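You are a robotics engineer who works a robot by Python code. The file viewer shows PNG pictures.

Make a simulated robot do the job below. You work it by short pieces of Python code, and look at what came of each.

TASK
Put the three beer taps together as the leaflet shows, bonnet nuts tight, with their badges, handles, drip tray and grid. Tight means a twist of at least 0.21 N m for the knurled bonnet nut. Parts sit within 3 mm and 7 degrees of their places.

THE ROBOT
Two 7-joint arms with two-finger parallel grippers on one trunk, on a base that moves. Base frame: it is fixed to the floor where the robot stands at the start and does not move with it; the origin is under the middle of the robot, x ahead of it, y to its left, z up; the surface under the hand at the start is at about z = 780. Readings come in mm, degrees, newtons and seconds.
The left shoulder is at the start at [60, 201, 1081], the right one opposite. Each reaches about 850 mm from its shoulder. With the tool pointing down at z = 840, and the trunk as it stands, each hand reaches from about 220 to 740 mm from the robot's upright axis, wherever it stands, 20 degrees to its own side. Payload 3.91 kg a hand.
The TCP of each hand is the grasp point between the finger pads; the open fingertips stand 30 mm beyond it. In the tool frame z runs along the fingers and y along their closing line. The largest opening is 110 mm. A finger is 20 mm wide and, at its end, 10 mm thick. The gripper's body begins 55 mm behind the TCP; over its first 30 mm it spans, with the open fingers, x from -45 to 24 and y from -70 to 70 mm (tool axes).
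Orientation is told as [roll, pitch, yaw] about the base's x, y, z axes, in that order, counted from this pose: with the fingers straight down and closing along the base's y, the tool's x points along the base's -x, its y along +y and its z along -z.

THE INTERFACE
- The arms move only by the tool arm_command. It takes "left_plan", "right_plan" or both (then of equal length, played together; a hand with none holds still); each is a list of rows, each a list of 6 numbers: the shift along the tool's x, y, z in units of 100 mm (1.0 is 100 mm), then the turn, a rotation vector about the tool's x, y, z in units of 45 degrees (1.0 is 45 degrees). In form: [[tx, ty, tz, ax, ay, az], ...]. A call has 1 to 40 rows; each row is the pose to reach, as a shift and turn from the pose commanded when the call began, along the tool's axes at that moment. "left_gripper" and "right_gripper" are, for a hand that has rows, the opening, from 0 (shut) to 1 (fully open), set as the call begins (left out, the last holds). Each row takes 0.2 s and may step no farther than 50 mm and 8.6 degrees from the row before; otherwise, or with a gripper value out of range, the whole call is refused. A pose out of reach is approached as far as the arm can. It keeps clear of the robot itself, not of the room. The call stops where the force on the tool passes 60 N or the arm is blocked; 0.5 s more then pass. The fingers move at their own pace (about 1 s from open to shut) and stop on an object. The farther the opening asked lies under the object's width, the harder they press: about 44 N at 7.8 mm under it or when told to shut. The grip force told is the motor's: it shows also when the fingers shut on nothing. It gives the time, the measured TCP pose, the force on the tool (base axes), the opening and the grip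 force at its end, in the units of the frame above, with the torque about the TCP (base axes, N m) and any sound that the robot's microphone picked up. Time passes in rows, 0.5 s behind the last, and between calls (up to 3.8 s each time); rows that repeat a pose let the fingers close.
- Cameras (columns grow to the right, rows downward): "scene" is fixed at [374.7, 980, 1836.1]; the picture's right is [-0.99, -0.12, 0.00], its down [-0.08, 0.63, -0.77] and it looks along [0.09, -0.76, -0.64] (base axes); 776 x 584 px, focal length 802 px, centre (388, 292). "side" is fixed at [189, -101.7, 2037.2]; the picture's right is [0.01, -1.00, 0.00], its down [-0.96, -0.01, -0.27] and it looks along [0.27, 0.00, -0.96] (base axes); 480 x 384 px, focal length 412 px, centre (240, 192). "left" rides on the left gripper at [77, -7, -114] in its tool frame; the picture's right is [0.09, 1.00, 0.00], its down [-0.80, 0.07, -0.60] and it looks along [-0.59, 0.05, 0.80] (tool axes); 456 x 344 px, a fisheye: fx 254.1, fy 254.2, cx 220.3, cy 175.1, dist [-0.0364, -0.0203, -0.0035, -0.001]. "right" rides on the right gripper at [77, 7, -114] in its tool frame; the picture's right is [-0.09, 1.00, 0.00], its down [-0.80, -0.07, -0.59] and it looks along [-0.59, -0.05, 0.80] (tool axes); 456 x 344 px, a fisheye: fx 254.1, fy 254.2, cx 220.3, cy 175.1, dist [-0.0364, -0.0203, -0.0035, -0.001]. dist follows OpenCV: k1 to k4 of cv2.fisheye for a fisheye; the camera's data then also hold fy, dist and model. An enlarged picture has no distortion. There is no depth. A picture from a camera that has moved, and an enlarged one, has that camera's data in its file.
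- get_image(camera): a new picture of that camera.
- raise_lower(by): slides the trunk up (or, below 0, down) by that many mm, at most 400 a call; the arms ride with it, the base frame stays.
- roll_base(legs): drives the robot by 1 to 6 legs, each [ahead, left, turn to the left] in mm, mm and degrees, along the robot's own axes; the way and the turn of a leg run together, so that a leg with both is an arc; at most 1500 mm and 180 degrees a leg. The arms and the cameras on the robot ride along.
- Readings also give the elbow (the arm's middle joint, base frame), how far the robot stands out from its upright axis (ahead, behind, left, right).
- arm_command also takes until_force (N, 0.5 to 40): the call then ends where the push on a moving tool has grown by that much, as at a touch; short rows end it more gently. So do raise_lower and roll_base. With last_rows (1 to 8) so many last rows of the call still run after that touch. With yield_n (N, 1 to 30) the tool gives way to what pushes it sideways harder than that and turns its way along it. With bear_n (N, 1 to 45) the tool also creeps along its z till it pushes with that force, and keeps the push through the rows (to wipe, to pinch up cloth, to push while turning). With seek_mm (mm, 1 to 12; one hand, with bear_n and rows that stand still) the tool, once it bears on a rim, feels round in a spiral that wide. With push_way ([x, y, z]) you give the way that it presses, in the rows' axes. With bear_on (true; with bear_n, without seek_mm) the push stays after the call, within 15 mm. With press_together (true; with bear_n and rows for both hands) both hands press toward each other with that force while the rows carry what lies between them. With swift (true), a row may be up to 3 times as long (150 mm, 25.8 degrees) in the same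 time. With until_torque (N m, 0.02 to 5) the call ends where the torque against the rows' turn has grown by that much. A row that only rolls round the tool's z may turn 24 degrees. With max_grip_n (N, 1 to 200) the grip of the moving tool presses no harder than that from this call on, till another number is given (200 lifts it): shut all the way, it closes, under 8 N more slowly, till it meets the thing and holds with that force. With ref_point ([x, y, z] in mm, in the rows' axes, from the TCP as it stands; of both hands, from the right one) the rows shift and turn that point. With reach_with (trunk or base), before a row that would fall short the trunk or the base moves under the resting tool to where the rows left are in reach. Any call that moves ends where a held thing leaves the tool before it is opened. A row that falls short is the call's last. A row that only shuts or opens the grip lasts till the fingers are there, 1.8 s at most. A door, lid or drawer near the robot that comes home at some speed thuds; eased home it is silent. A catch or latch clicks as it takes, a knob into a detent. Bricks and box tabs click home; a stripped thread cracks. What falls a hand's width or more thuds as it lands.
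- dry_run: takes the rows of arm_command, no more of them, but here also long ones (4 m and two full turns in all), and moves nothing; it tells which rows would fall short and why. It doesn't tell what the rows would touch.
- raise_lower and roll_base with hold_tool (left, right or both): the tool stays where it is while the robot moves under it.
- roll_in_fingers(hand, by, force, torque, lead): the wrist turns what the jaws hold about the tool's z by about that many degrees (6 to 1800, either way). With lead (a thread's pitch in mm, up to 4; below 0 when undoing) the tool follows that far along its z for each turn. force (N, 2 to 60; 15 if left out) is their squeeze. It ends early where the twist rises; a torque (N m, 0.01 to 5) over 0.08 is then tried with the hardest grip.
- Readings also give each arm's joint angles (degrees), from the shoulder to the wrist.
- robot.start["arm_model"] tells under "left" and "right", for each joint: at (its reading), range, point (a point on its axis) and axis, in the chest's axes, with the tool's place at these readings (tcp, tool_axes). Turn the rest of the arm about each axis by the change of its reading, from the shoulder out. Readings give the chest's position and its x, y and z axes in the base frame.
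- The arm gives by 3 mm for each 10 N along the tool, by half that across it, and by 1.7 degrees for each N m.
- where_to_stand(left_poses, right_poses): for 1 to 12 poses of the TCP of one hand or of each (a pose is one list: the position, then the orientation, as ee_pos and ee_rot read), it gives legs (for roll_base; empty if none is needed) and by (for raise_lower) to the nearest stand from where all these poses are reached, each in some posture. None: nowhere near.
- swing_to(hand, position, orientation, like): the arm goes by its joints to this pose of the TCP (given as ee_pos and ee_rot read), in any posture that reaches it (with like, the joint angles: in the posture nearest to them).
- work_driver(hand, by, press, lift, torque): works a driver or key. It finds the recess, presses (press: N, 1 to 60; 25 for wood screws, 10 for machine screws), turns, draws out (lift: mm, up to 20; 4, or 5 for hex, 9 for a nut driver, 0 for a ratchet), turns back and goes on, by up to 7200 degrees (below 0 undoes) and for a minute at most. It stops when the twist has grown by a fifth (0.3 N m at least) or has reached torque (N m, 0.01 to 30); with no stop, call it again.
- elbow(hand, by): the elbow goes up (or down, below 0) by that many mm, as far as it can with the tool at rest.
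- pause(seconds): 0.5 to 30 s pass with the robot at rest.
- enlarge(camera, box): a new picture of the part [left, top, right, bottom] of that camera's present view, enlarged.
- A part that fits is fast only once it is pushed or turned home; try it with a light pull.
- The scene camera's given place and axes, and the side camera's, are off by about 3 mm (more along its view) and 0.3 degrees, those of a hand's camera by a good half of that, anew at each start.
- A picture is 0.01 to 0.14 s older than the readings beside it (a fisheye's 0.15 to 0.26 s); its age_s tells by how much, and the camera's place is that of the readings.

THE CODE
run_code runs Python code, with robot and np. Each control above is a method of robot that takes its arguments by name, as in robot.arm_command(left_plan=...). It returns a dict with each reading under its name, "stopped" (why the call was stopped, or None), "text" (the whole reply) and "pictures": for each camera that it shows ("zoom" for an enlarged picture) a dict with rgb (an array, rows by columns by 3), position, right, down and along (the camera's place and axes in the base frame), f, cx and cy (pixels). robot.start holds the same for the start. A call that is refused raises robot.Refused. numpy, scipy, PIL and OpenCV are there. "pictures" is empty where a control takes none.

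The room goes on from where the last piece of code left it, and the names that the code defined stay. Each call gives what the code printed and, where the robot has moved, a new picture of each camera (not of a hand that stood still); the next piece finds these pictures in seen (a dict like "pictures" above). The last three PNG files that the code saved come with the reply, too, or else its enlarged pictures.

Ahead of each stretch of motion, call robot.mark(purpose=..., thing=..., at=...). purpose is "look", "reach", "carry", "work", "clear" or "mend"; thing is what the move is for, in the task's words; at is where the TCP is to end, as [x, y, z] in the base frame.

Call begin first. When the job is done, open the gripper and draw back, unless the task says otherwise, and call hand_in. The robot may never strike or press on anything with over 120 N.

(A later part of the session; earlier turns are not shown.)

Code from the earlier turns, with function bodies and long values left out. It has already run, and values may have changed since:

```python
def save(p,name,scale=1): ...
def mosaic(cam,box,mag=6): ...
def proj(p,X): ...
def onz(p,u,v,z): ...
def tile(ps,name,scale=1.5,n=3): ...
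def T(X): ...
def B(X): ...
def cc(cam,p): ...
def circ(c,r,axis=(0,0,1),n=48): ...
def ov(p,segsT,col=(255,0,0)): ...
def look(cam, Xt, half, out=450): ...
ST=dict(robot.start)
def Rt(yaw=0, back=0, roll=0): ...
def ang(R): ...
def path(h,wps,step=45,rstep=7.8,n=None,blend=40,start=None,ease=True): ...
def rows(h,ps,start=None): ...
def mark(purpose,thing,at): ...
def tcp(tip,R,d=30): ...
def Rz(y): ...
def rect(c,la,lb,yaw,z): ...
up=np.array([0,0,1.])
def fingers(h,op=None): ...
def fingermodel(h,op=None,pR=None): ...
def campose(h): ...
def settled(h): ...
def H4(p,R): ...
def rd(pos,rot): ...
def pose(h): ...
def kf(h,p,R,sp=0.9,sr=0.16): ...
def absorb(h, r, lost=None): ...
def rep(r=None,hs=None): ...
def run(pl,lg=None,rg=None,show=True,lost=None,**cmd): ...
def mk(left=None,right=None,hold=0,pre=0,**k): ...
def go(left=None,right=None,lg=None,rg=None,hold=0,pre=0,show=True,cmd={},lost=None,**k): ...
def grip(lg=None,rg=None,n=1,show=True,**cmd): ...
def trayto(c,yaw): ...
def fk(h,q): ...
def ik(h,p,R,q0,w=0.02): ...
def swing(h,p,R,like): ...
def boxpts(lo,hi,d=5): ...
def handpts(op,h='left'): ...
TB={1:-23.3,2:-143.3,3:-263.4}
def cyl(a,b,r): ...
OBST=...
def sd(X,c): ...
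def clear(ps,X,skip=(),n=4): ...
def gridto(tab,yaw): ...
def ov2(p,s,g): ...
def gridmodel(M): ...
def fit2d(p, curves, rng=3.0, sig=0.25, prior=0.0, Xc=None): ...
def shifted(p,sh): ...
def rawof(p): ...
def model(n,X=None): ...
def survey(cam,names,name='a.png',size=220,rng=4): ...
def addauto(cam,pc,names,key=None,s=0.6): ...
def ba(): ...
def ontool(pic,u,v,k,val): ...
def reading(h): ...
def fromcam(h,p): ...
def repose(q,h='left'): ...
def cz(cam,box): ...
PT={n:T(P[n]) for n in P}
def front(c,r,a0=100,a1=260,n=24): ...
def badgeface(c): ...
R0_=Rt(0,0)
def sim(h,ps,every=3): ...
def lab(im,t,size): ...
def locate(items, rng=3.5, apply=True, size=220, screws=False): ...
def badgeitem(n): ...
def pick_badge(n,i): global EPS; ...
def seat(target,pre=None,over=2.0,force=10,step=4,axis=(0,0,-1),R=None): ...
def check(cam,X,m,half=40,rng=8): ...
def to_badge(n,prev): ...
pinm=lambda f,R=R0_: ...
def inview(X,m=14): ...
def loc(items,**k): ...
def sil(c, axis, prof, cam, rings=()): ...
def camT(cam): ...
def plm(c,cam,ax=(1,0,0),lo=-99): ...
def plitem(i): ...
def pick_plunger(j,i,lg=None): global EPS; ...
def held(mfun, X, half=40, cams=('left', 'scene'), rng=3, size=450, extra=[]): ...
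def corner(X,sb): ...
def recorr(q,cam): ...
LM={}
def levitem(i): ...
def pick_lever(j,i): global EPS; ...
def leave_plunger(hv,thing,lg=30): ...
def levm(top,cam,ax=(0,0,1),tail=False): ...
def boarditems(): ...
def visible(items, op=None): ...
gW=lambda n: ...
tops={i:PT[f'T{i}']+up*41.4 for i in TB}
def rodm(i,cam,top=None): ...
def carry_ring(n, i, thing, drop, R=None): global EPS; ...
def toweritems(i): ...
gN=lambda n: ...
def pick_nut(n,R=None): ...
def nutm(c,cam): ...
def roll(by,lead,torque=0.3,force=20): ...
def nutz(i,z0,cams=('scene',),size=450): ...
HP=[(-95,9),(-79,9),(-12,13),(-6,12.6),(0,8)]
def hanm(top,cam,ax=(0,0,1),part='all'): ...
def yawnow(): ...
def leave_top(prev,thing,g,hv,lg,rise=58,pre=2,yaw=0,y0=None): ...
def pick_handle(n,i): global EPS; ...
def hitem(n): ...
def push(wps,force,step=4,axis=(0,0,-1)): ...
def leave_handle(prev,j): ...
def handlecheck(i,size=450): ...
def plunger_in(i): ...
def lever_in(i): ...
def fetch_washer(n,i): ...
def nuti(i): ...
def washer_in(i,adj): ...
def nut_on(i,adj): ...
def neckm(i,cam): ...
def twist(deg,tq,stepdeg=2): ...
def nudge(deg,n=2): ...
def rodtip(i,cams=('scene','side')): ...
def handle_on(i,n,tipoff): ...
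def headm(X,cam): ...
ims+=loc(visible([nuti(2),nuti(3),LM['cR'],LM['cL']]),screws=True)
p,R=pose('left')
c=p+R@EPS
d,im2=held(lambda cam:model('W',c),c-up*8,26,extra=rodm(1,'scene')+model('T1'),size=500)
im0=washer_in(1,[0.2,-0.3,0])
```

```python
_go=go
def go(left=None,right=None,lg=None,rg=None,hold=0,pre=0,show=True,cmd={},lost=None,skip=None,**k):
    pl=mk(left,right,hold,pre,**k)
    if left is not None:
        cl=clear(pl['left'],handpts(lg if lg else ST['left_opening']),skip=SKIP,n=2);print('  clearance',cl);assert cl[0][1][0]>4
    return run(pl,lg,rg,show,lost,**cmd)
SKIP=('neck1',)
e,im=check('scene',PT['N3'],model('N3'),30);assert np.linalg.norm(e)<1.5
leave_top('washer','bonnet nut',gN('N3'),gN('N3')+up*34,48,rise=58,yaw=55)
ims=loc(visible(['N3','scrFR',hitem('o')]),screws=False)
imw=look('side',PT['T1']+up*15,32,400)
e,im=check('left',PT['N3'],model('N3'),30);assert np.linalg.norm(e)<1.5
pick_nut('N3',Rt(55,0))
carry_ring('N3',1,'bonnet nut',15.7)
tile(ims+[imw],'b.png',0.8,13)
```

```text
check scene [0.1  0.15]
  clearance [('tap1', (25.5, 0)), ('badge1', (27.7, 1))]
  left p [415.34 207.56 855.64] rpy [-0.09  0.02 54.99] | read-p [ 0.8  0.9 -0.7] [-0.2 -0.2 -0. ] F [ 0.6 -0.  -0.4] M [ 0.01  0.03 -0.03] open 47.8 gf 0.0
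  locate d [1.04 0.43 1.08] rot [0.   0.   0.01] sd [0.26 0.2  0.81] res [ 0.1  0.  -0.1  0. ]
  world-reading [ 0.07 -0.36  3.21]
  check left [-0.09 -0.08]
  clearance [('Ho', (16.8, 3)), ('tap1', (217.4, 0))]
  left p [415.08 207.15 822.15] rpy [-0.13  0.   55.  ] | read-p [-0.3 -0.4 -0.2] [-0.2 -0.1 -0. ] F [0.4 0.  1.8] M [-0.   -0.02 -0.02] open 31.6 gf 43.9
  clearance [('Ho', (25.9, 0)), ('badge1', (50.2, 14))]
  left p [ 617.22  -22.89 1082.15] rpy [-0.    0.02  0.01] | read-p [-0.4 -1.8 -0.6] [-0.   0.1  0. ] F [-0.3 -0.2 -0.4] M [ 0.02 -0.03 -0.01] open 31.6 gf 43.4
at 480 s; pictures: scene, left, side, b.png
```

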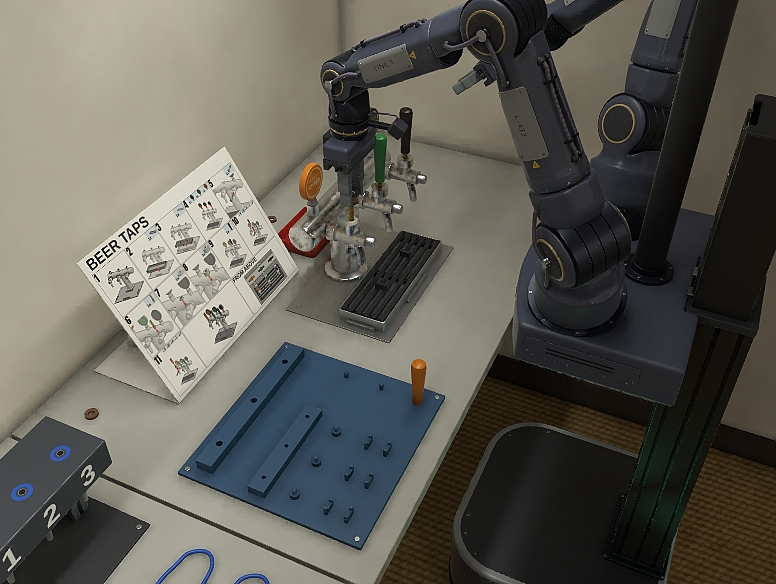

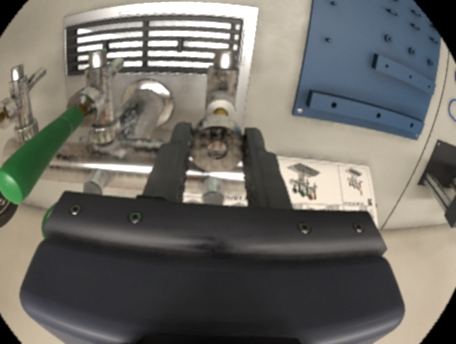

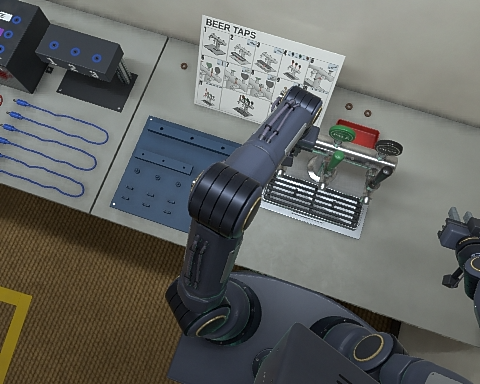

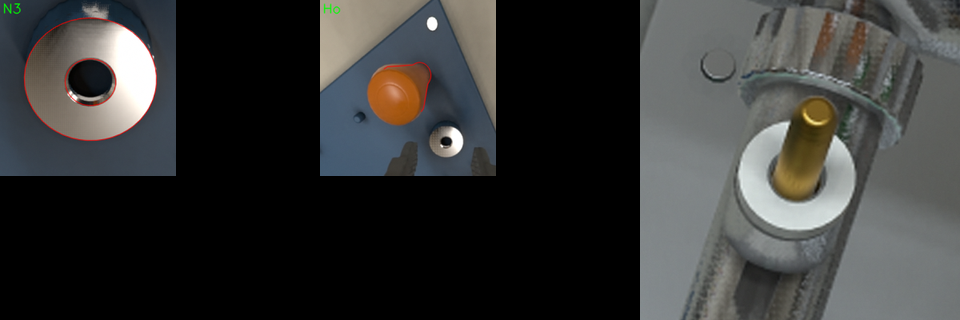

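```python
PT['scrBR']=PT['scrBL']+(PT['scrFR']-PT['scrFL'])
X=PT['T1']+up*4.4
ims=loc(visible([nuti(2),nuti(3),LM['cR'],LM['cL'],'scrBR'])+[('washer',X,[front(X,12)],22)],screws=True)
p,R=pose('left');c=p+R@EPS
d,im2=held(lambda cam:model('N',c),c-up*14,30,extra=rodm(1,'scene')+model('W',PT['T1']+up*4.4),size=500)
print('nut-top',c+d-tops[1],'tcp-axis',p-tops[1])
tile(ims,'b.png',0.8,13);tile(im2,'a.png',1,4)
```

```text
locate d [-0.73 -1.52 -1.1 ] rot [0.04 0.09 0.15] sd [0.24 0.2  0.22] res [-0.1  0.4  0.1 -0.  -0.1 -0.1  0.  -0.8  0.1  0.1]
  world-reading [-0.45  0.45  0.95]
  held offset [1.48 0.   0.68] res [0.11, 0.06]
nut-top [ 0.57 -2.14 20.04] tcp-axis [-0.84 -2.16 36.35]
at 480 s; pictures: b.png, a.png
```

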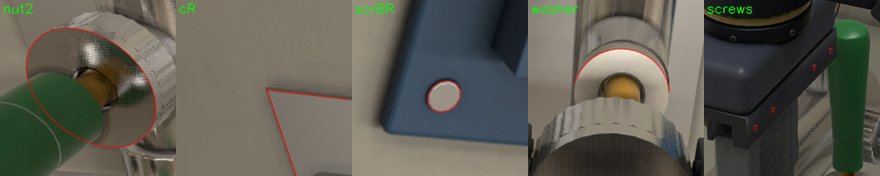

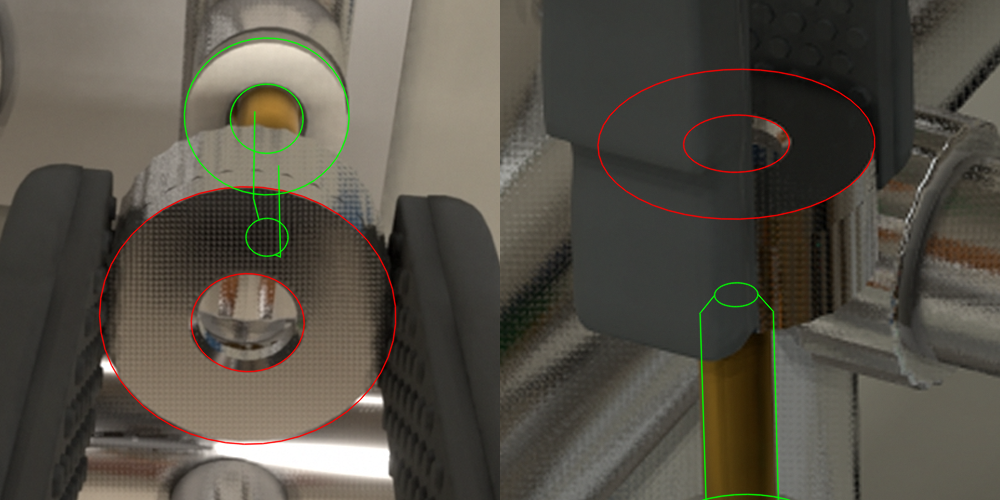

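```python
tg=p+(PT['T1']+up*13.3-(c+d))+[-0.1,-0.1,0]
mark('carry','bonnet nut',tg)
r=seat(tg,pre=3,over=4,force=5,step=4.5)
tile(nutz(1,1016.8,('scene','left'),size=450),'a.png',1)
print(clear([(np.array([*PT['T1'][:2],1028.5]),Rt(y,0)) for y in range(-210,130,10)],handpts(50),skip=('neck1',)))
```

```text
reading short of target by 1.3 stopped []
  left p [ 615.55  -22.36 1034.17] rpy [0.03 0.09 0.14] | read-p [-1.  -0.1  0. ] [-0.  -0.1 -0.1] F [ 0.9  0.3 -1.4] M [ 0.   -0.01 -0.02] open 31.6 gf 43.4
   scene nut top z 1016.2 side 0.1
   left nut top z 1016.8 side -0.0
[('ring1', (7.2, 10)), ('tap1', (12.7, 10)), ('badge1', (14.3, 32)), ('h2', (14.5, 29))]
at 483 s; pictures: scene, left, side, a.png
```

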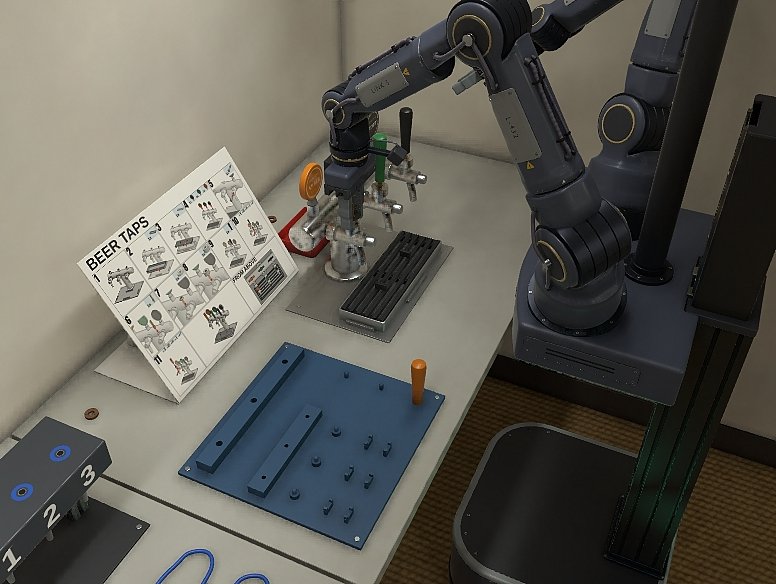

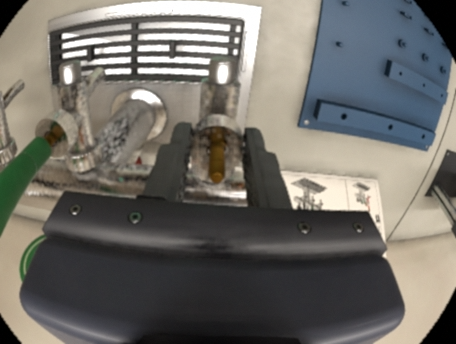

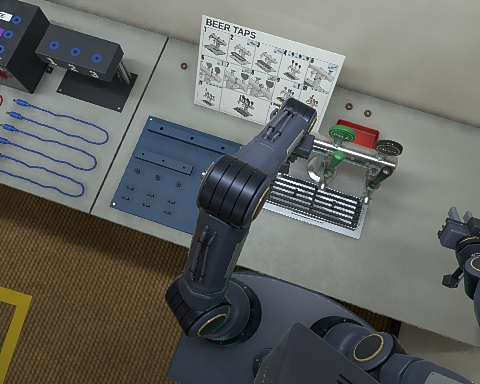

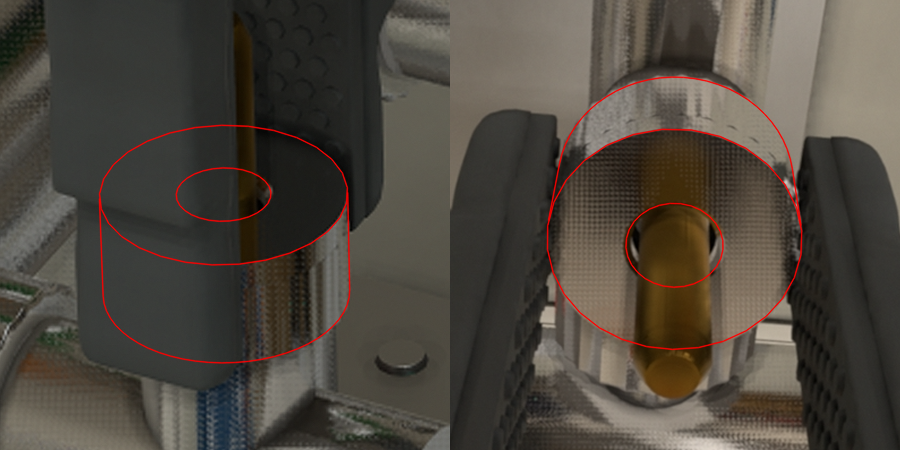

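```python
p,R=pose('left');p2=p+[1.45,0,0]
mark('work','bonnet nut',p2-up*4)
run({'left':[(p,R)]*3+[(p2,R)]},lg=38)
r=roll(990,1.5,force=20)
tile(nutz(1,1012.3,('scene','left'),size=450),'a.png',1)
```

```text
left p [ 617.27  -22.17 1033.22] rpy [0.04 0.08 0.13] | read-p [ 1.3  1.  -0.9] [ 0.1 -0.1 -0.1] F [-0.1  0.6 -0.5] M [-0.04 -0.01  0.02] open 38.4 gf 0.0
  left p [ 616.92  -21.32 1029.48] rpy [  0.4    0.7  -90.55] | read-p [-0.  0. -0.] [ 0.  0. -0.] F [-0.1  0.2  0.4] M [-0.03  0.    0.01] open 48.6 gf 0.1
  stopped: None ['fingers rolled: 990.0', 'strokes: 7']
[-10.2, 36.9, 5.4, 95.0, -28.4, 56.6, -58.3] 545.8
   scene nut top z 1012.0 side 0.1
   left nut top z 1011.7 side 0.0
at 546 s; pictures: scene, left, side, a.png
```

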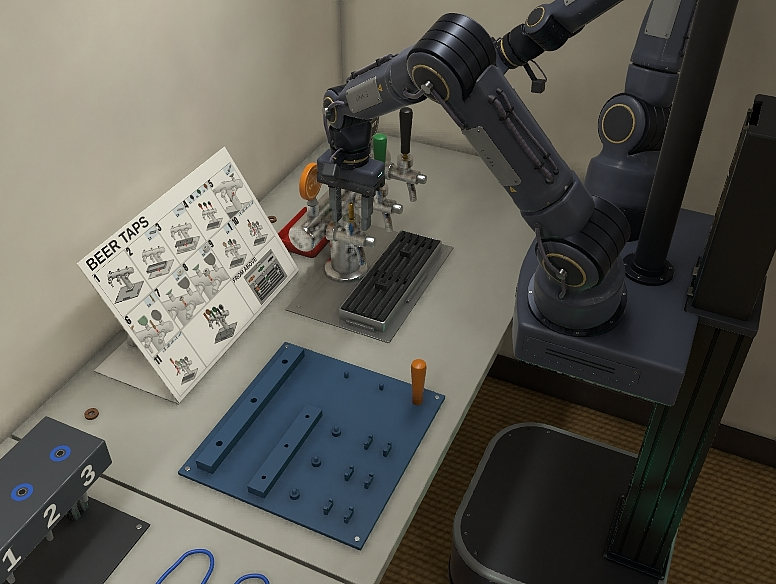

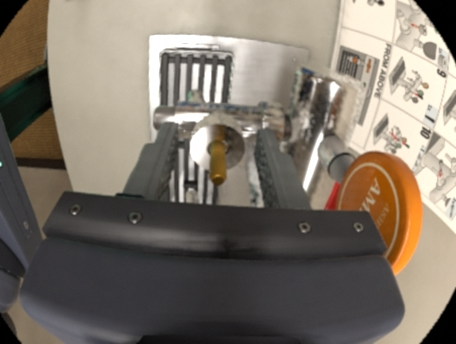

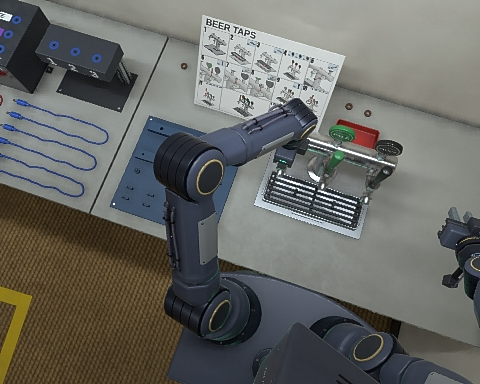

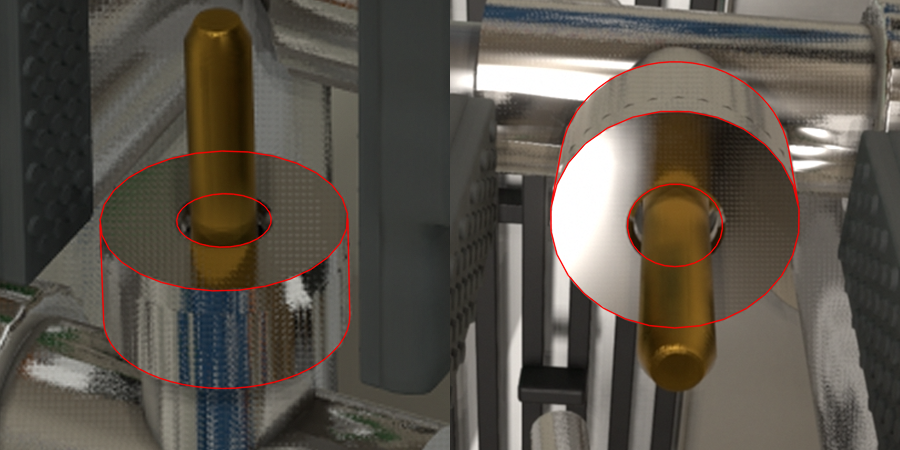

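```python
ims=loc([nuti(1),('head',PT['F1']-[8,0,0],headm(PT['F1']+[0.35,0,0],'left')[:4],22),LM['cL']],screws=True)
y0=yawnow();ctr=np.array([*PT['T1'][:2],1029.3])
mark('work','bonnet nut',ctr)
ps=path('left',[(ctr,Rt(y0,0))],n=2,ease=False)
r=run({'left':ps+[ps[-1]]*3},lg=0)
r=twist(100,0.22,2.5)
print(ST['left_joint angles'])
tile(ims,'b.png',0.8,13)
```

```text
locate d [ 0.34 -0.67 -0.4 ] rot [0.01 0.08 0.1 ] sd [0.24 0.41 0.6 ] res [-0.3 -0.3  0.8  0.1 -0.1  0.  -0.1  0.2]
  world-reading [ 0.17 -0.54  1.08]
  left p [ 617.26  -22.26 1029.32] rpy [  0.08   0.04 -90.33] | read-p [-0.9 -0.4  0.1] [ 0.1 -0.1  0.2] F [1.5 0.1 1.6] M [-0.04 -0.01  0.01] open 31.3 gf 44.1
  left p [ 617.18  -22.27 1029.32] rpy [   0.09    0.   -161.8 ] | read-p [-1.1 -0.2 -0.1] [-0.   0.   0.1] F [ 1.6 -0.4  0.2] M [ 0.04  0.03 -0.08] open 31.3 gf 44.1
  stopped: stopped in row 30 (left hand): the torque grew by the amount asked; the commanded pose is now the measured one ['stopped in row 30 (left hand): the torque grew by the amount asked; the commanded pose is now the measured one']
[1.1, 38.5, 21.1, 94.8, -37.6, 60.6, -123.2]
at 556 s; pictures: scene, left, side, b.png
```

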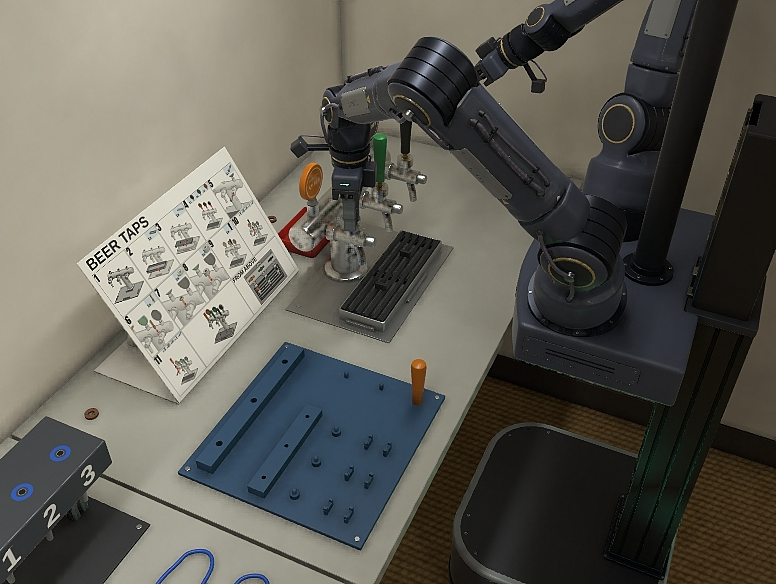

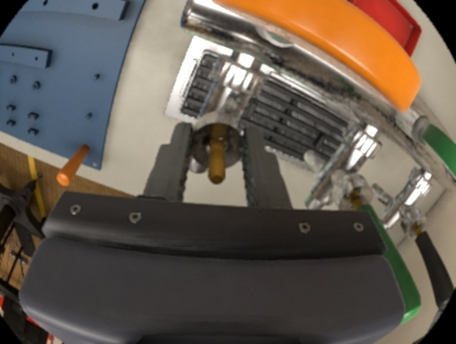

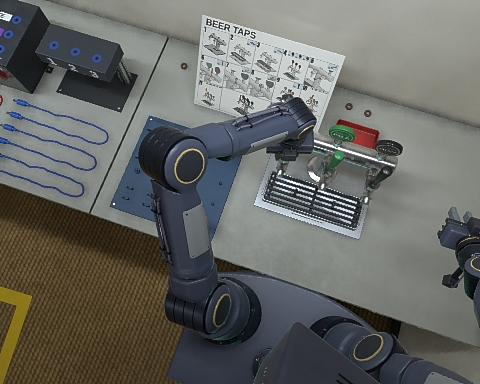

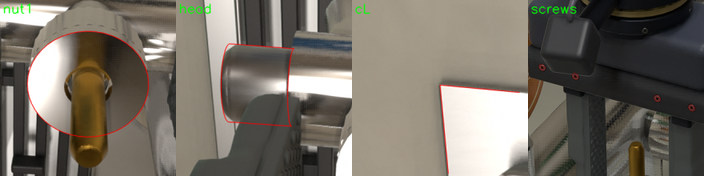

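```python
mark('work','bonnet nut',pose('left')[0])
M=nudge(1.2)
for k in range(5):
    if M>=0.28: break
    M=nudge(2.0)
```

```text
+1.2 deg: twist 0.21 yaw -162.2 [0.5, -0.6, -0.6] None []
  +2.0 deg: twist 0.28 yaw -164.2 [0.7, -1.2, 0.0] None []
at 557 s; pictures: scene, side
```

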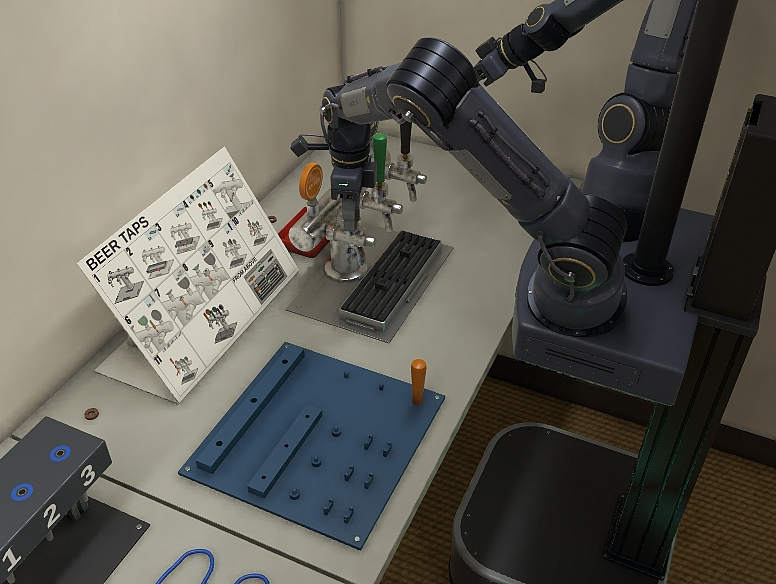

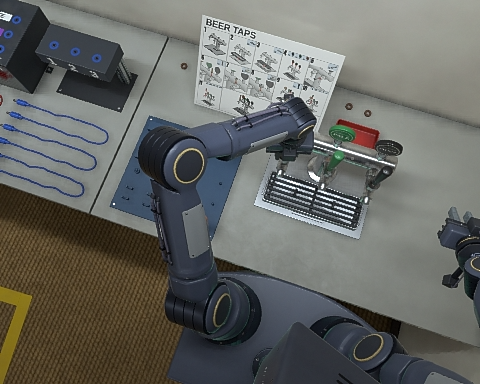

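```python
M=nudge(2.0)
```

```text
+2.0 deg: twist 0.23 yaw -166.0 [0.9, -1.5, 0.9] None []
at 558 s; pictures: scene, side
```

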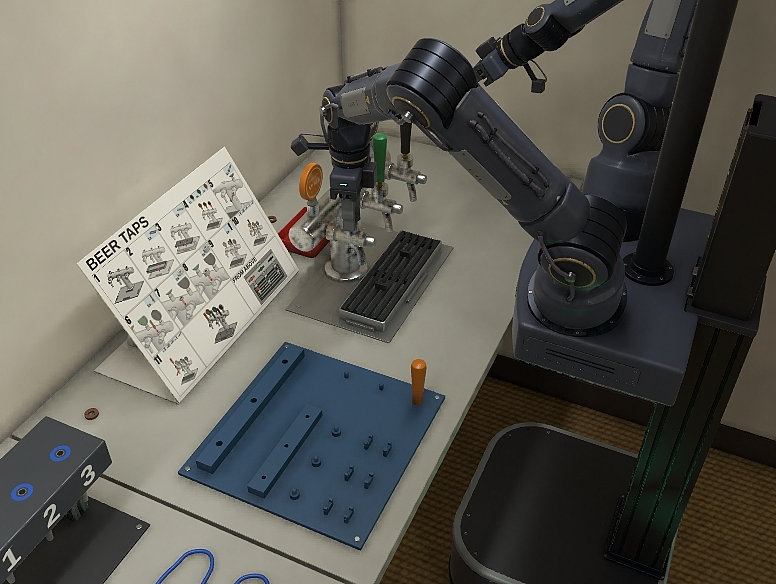

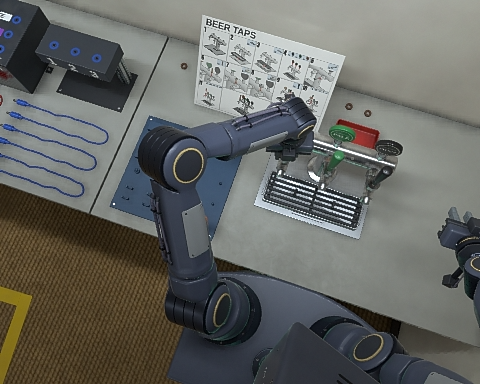

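```python
for k in range(4):
    M=nudge(7.0,3)
    if M>=0.31: break
print(ST['left_joint angles'])
```

```text
+7.0 deg: twist 0.32 yaw -173.0 [1.2, -1.2, -0.6] None []
[2.7, 38.9, 23.4, 94.8, -39.0, 61.4, -133.3]
at 559 s; pictures: scene, left, side
```

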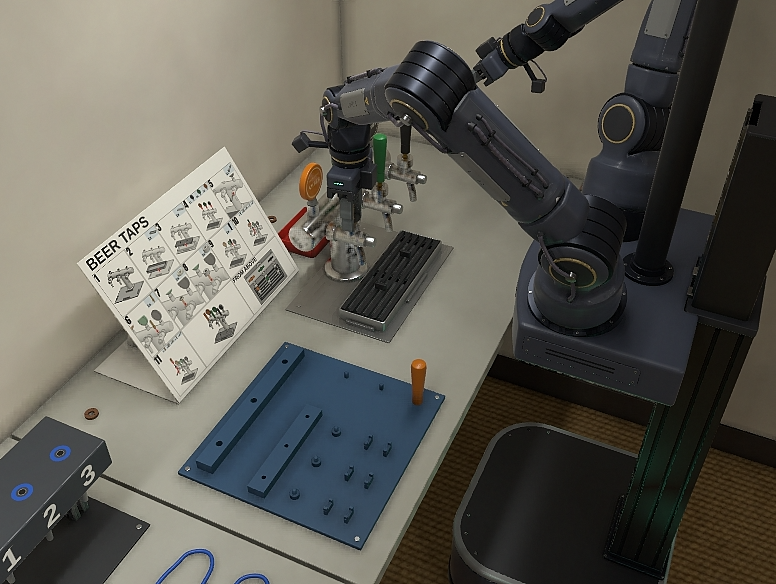

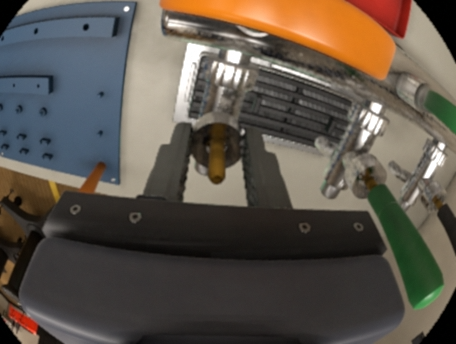

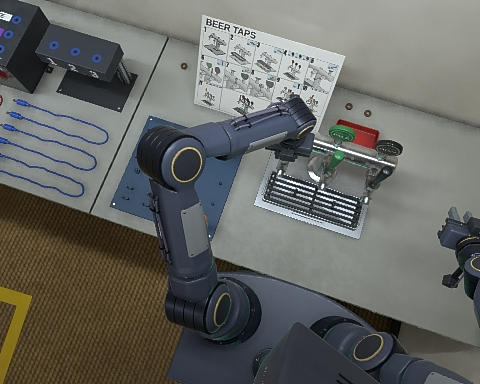

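```python
p=pose('left')[0];y0=yawnow();print(y0)
hv=PT['Ho']+up*40;Y=lambda f:Rt(y0*(1-f),0)
wl=[(p+up*58,Y(0.08),14),(np.array([575,45,p[2]+62]),Y(0.35),40),(np.array([470,125,1050.]),Y(0.75),70),(hv+up*45,Y(1),30),(hv,)]
pl=mk(left=wl,pre=3);SKIP=('neck1','Ho');print(len(pl['left']),clear(pl['left'],handpts(46),skip=SKIP))
t=robot.dry_run(left_plan=rows('left',pl['left']+[(PT['Ho']-up*2,R0_)]))['text'];print(t);assert 'every row' in t
e,im=check('scene',PT['Ho']-up*45,hanm(PT['Ho'],'scene'),55,4);assert np.linalg.norm(e)<2
mark('clear','bonnet nut',p+up*58);mark('reach','orange handle',PT['Ho']-up*2)
run(pl,lg=46);print(ST['left_joint angles'])
ims=loc(visible([hitem('o'),'scrFR','scrFL',LM['cL']]),screws=True)
e,im=check('left',PT['Ho']-up*45,hanm(PT['Ho'],'left'),55,4);ims.append(im)
q=look('side',tops[1]-up*6,16,330);m=sil(tops[1],up,[(-14,4.4),(-3,4.4),(0,2.8)],camT('side'))+[circ(tops[1],2.8)];sh=fit2d(q,m,4.5,prior=0.05)
tipside=T(onz(q,*(proj(q,B(tops[1]))+sh),tops[1][2]));print('tip from side',tipside-tops[1]);imt=ov(shifted(q,sh),m)
tile(ims+[imt],'b.png',0.8,13)
assert np.linalg.norm(e)<2
pick_handle('o',1)
```

```text
-174.00185047268548
28 [('tap1', (20.9, 0)), ('ring1', (24.2, 2)), ('badge1', (33.9, 2)), ('spout1', (41.6, 2))]
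every row is in reach
  check scene [-0.34  0.54]
  left p [406.3  147.05 924.67] rpy [-0.05 -0.05  0.12] | read-p [-2.6 -1.3  0.6] [-0.1 -0.1  0.1] F [0.7 0.  0.3] M [-0.01 -0.    0.01] open 46.0 gf 0.0
[6.5, 22.3, -18.6, 138.5, -43.9, 16.4, 18.6]
  locate d [-2.23  0.04  1.53] rot [-0.23 -0.01  0.06] sd [0.22 0.27 0.41] res [-0.1  0.3  0.4  0.1  0.  -0.1 -0.7 -0.1 -0.  -0.2]
  world-reading [0.25 1.44 2.39]
  check left [ 0.08 -0.41]
tip from side [-0.45  0.18  0.  ]
  clearance [('tap1', (185.8, 0)), ('spout1', (193.4, 3))]
  left p [407.06 147.36 882.23] rpy [0.12 0.07 0.04] | read-p [ 1.   1.  -0.9] [0.3 0.2 0.1] F [ 0.5 -0.4 -0.3] M [-0.01 -0.03  0.01] open 24.9 gf 44.0
  clearance [('badge1', (65.5, 12)), ('h2', (79.1, 12))]
  left p [ 618.06  -22.78 1142.98] rpy [0.17 0.11 0.06] | read-p [ 1.6 -1.3 -0.8] [0.2 0.2 0.1] F [-0.4  0.3 -1. ] M [-0.    0.01 -0.01] open 24.9 gf 44.0
at 570 s; pictures: scene, left, side, b.png
```

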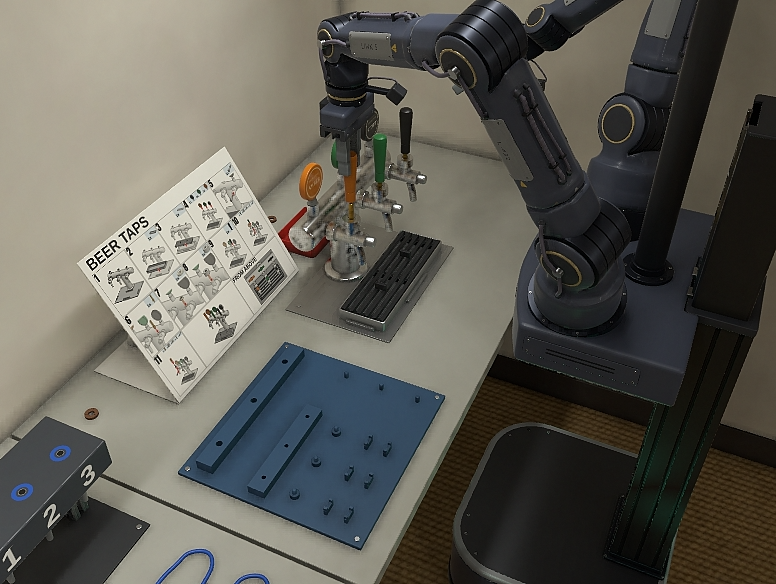

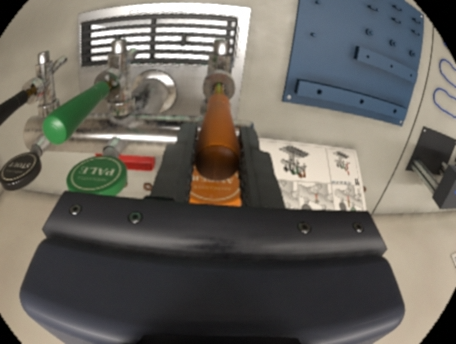

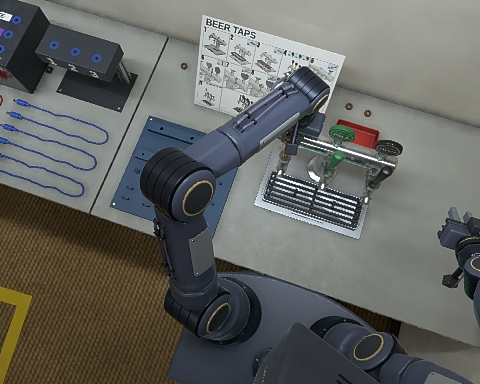

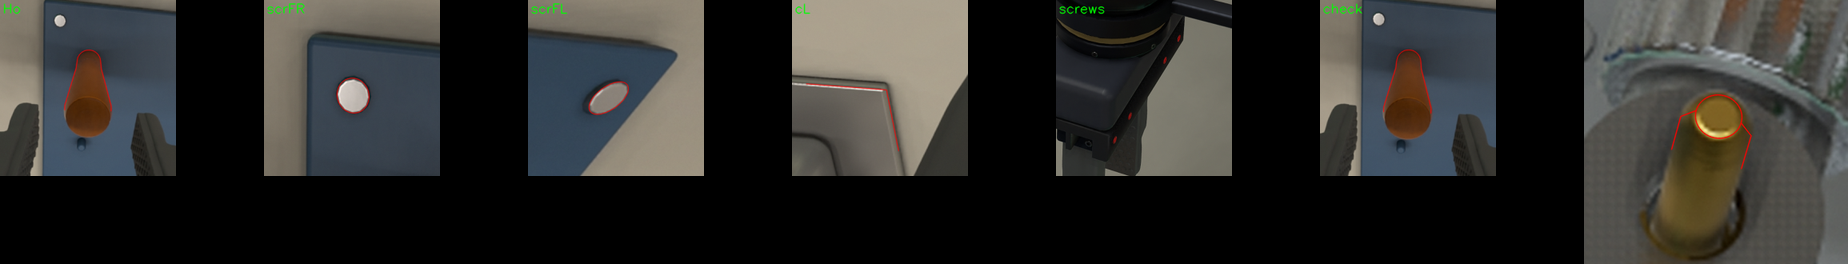

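```python
ims=loc(visible([nuti(1),nuti(2),nuti(3),LM['cR'],'scrBR']),screws=True)
p,R=pose('left');c=p+R@EPS
d,im2=held(lambda cam:hanm(c,cam,part='foot'),c-up*95,30,extra=rodm(1,'scene',tipside)[-1:]+model('N',PT['T1']+up*8.6),size=500,cams=('left','scene'))
print('foot-top',c+d-up*95-tops[1])
tile(im2,'a.png',1)
```

```text
locate d [ 1.18 -0.42  1.9 ] rot [0.29 0.14 0.16] sd [0.21 0.31 0.32] res [-0.3  0.1 -0.4  0.2 -0.1  0.2  0.1 -0.1  0.5 -0.1 -0.  -1.9]
  world-reading [-0.55  1.03  4.19]
  held offset [-0.46  0.8  -1.52] res [0.28, 0.3]
foot-top [ 1.31 -0.17  5.94]
at 570 s; pictures: a.png
```

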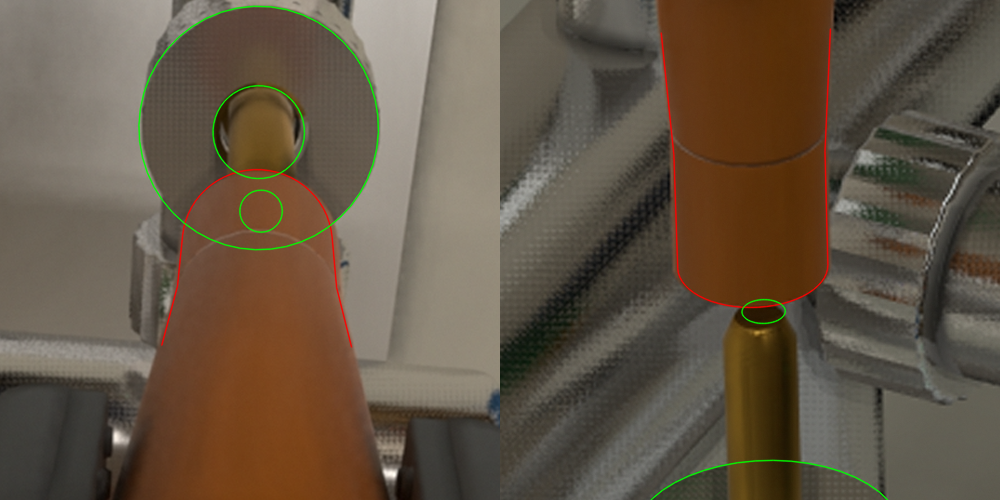

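```python
im0=handle_on(1,'o',[0,0.4,0])
p=pose('left')[0];end=np.array([420,10,1170.])
SKIP=('neck1','Ho')
mark('clear','orange handle',end)
wl=[(p+[-40,0,26],R0_,15),(end,)]
print(robot.dry_run(left_plan=rows('left',mk(left=wl)['left']))['text'])
go(left=wl,lg=70,pre=2)
```

```text
stopped ['heard: snap']
  left p [ 617.85  -23.17 1116.85] rpy [0.43 0.21 0.21] | read-p [-0.5 -0.9  0. ] [-0.1 -0.2 -0.1] F [-0.7 -0.   2.1] M [-0.01 -0.    0.  ] open 24.9 gf 44.0
foot z 1022.606164920536
every row is in reach
  clearance [('h2', (55.1, 1)), ('badge1', (64.0, 1))]
  left p [ 419.86   10.21 1168.88] rpy [-0.02 -0.02  0.02] | read-p [-0.4  0.6 -0.9] [-0.1 -0.1  0.1] F [-0.4 -0.3 -0.6] M [-0.06  0.01  0.03] open 69.6 gf 0.1
at 576 s; pictures: scene, left, side, 1166_zoom.png
```

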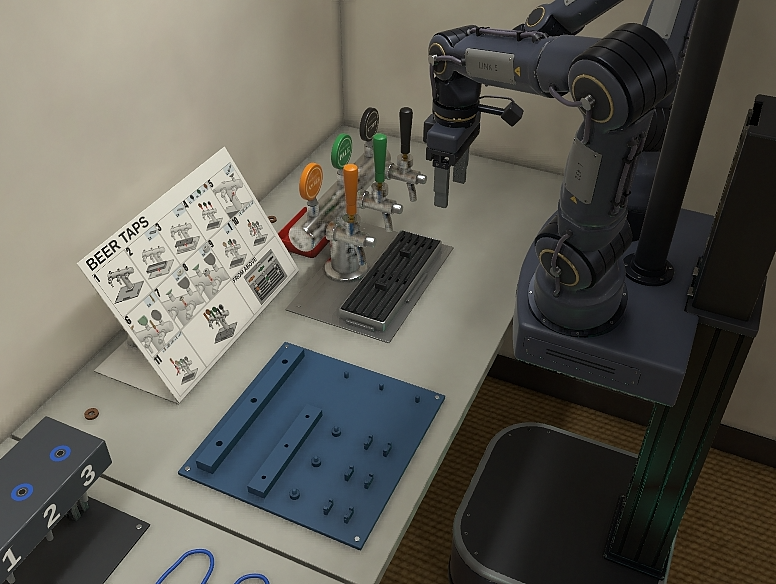

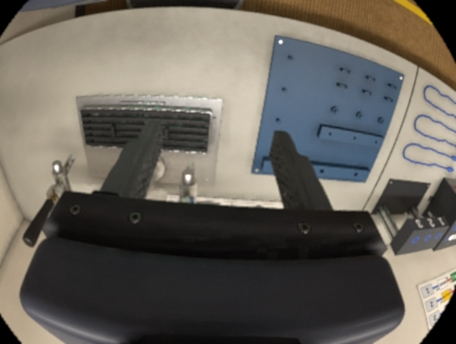

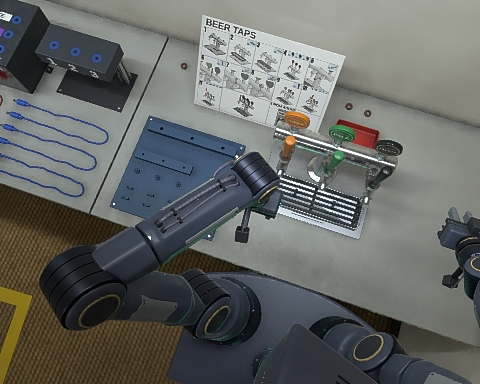

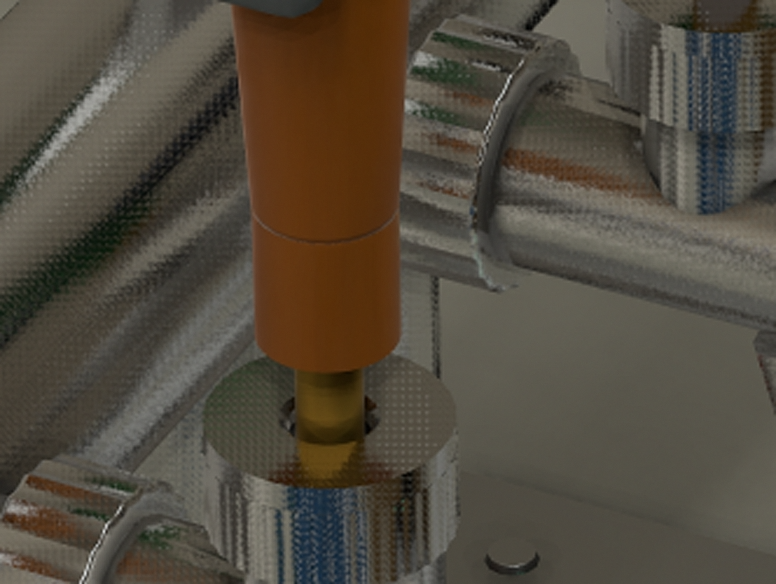

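```python
def nominal(cam):
    s=[]
    for i in TB:
        X=PT[f'T{i}'];s+=sil(X+up*116.5,up,HP[:-1],camT(cam),[(-95,9),(0,7.5,1)])+nutm(X+up*8.55,cam)[:4]+headm(PT[f'F{i}']+[0.6,0,0],cam)[2:]
        s+=[circ(PT[f'B{i}']+[-6.1,0,47],27.3,(1,0,0))]
    return s+[rect([587.6,-143],100,300,0,807.5)]
F1=cc('scene',mosaic('scene',[290,95,419+20,290+40]));F2=cc('side',mosaic('side',[258,105,418,233]))
a=ov(F1,nominal('scene'),(0,255,255));save(a[:1500,:1000],'a.png');save(ov(F2,nominal('side'),(0,255,255)),'b.png',1.4)
for i in TB: nutz(i,1011.9)
a=robot.start['pictures']['side']['rgb'];b=robot.get_image(camera='side')['pictures']['side']['rgb'];save(np.hstack([a,b]),'c.png',1.5)
```

```text
scene nut top z 1011.7 side 0.2
   scene nut top z 1011.7 side 0.1
   scene nut top z 1011.9 side 0.0
at 576 s; pictures: a.png, b.png, c.png
```

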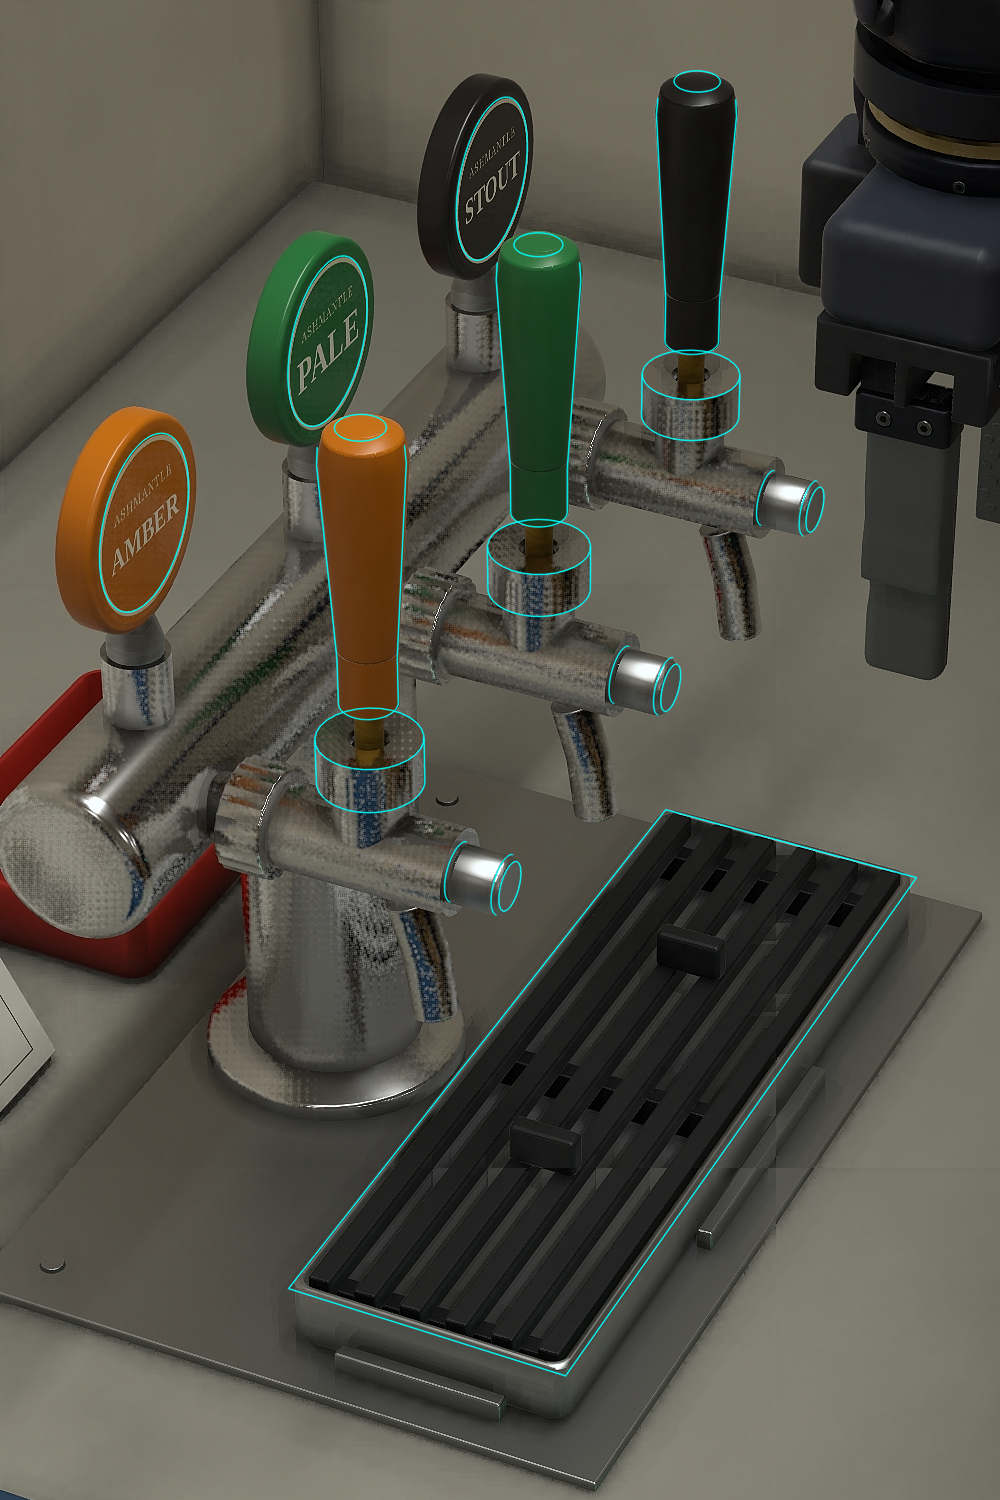

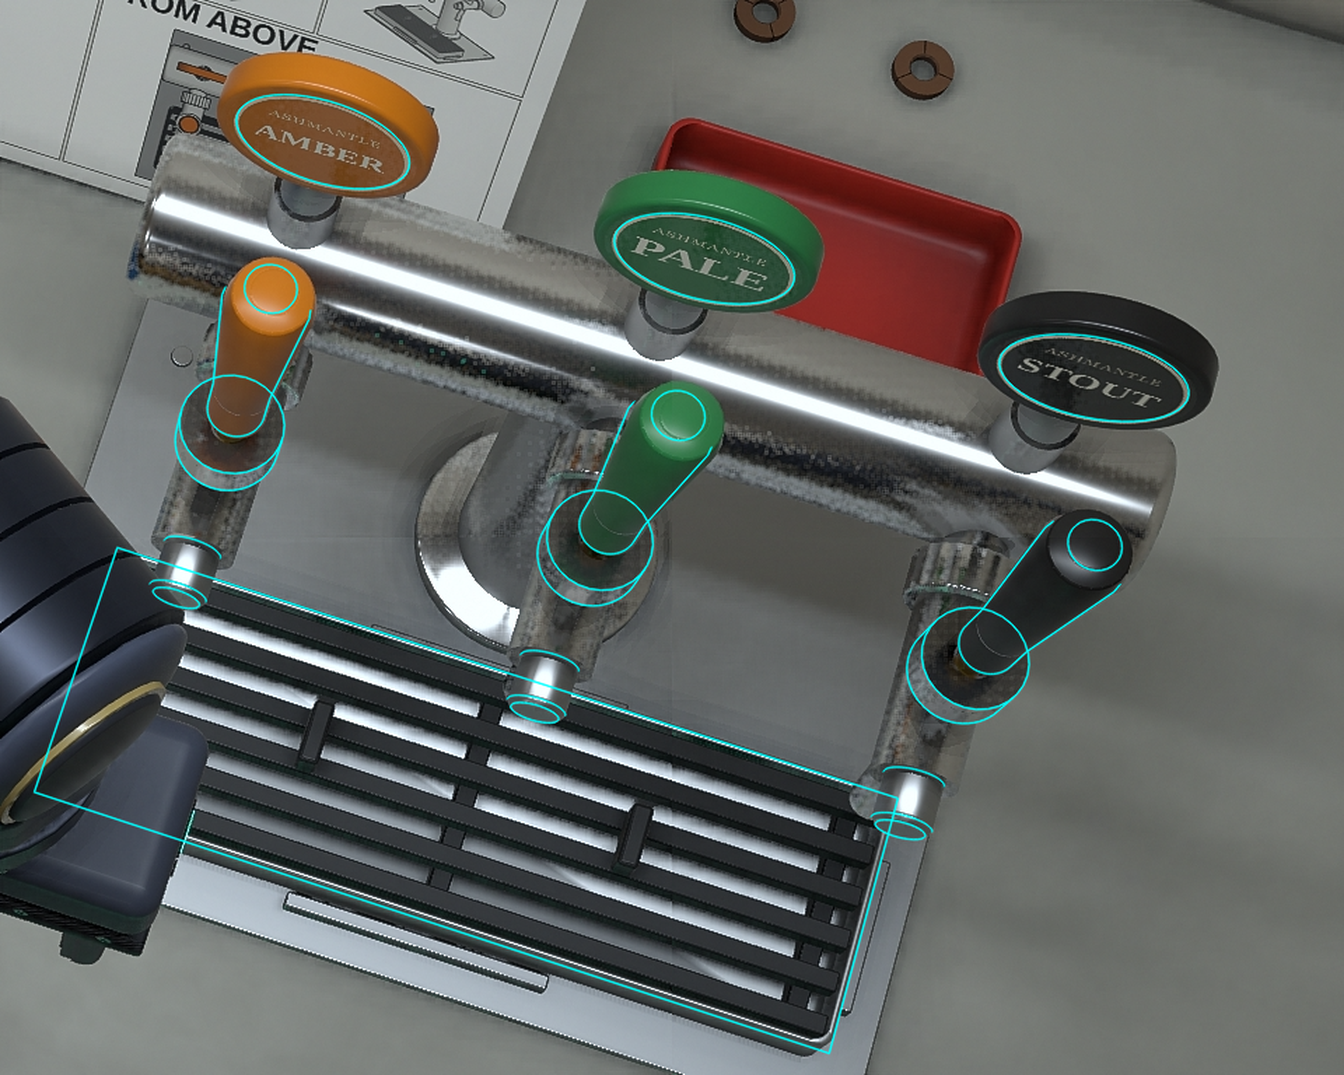

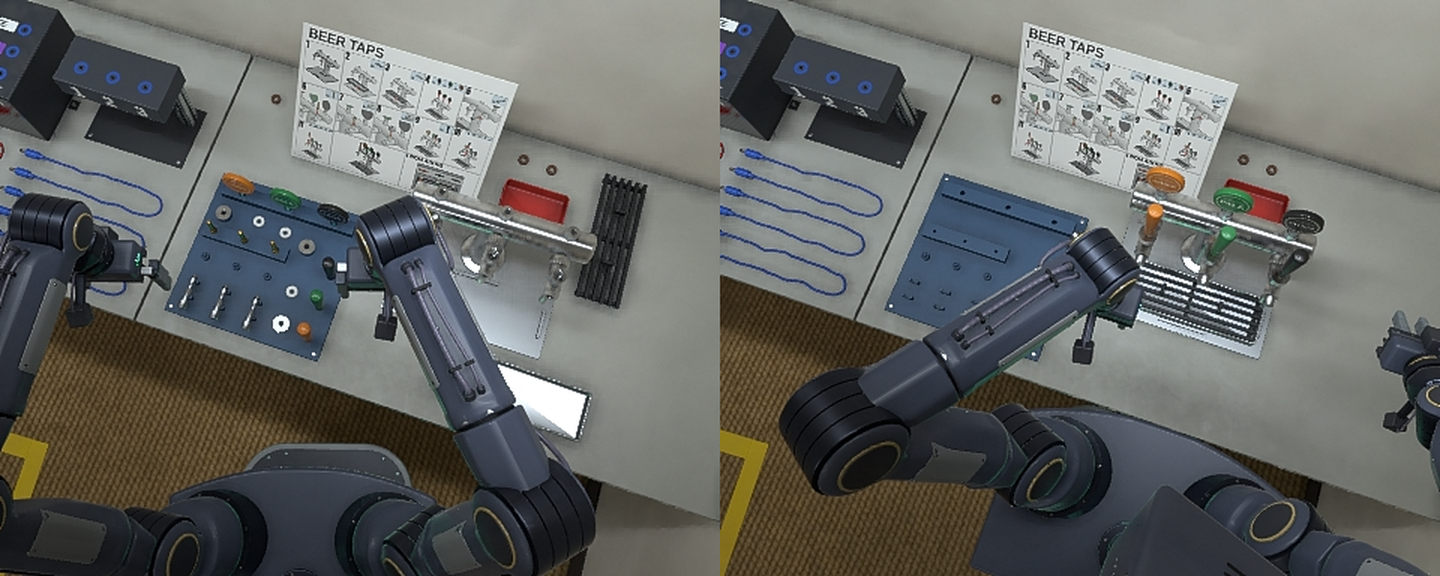

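Request:
hand_in()

```text
Handed in.
```

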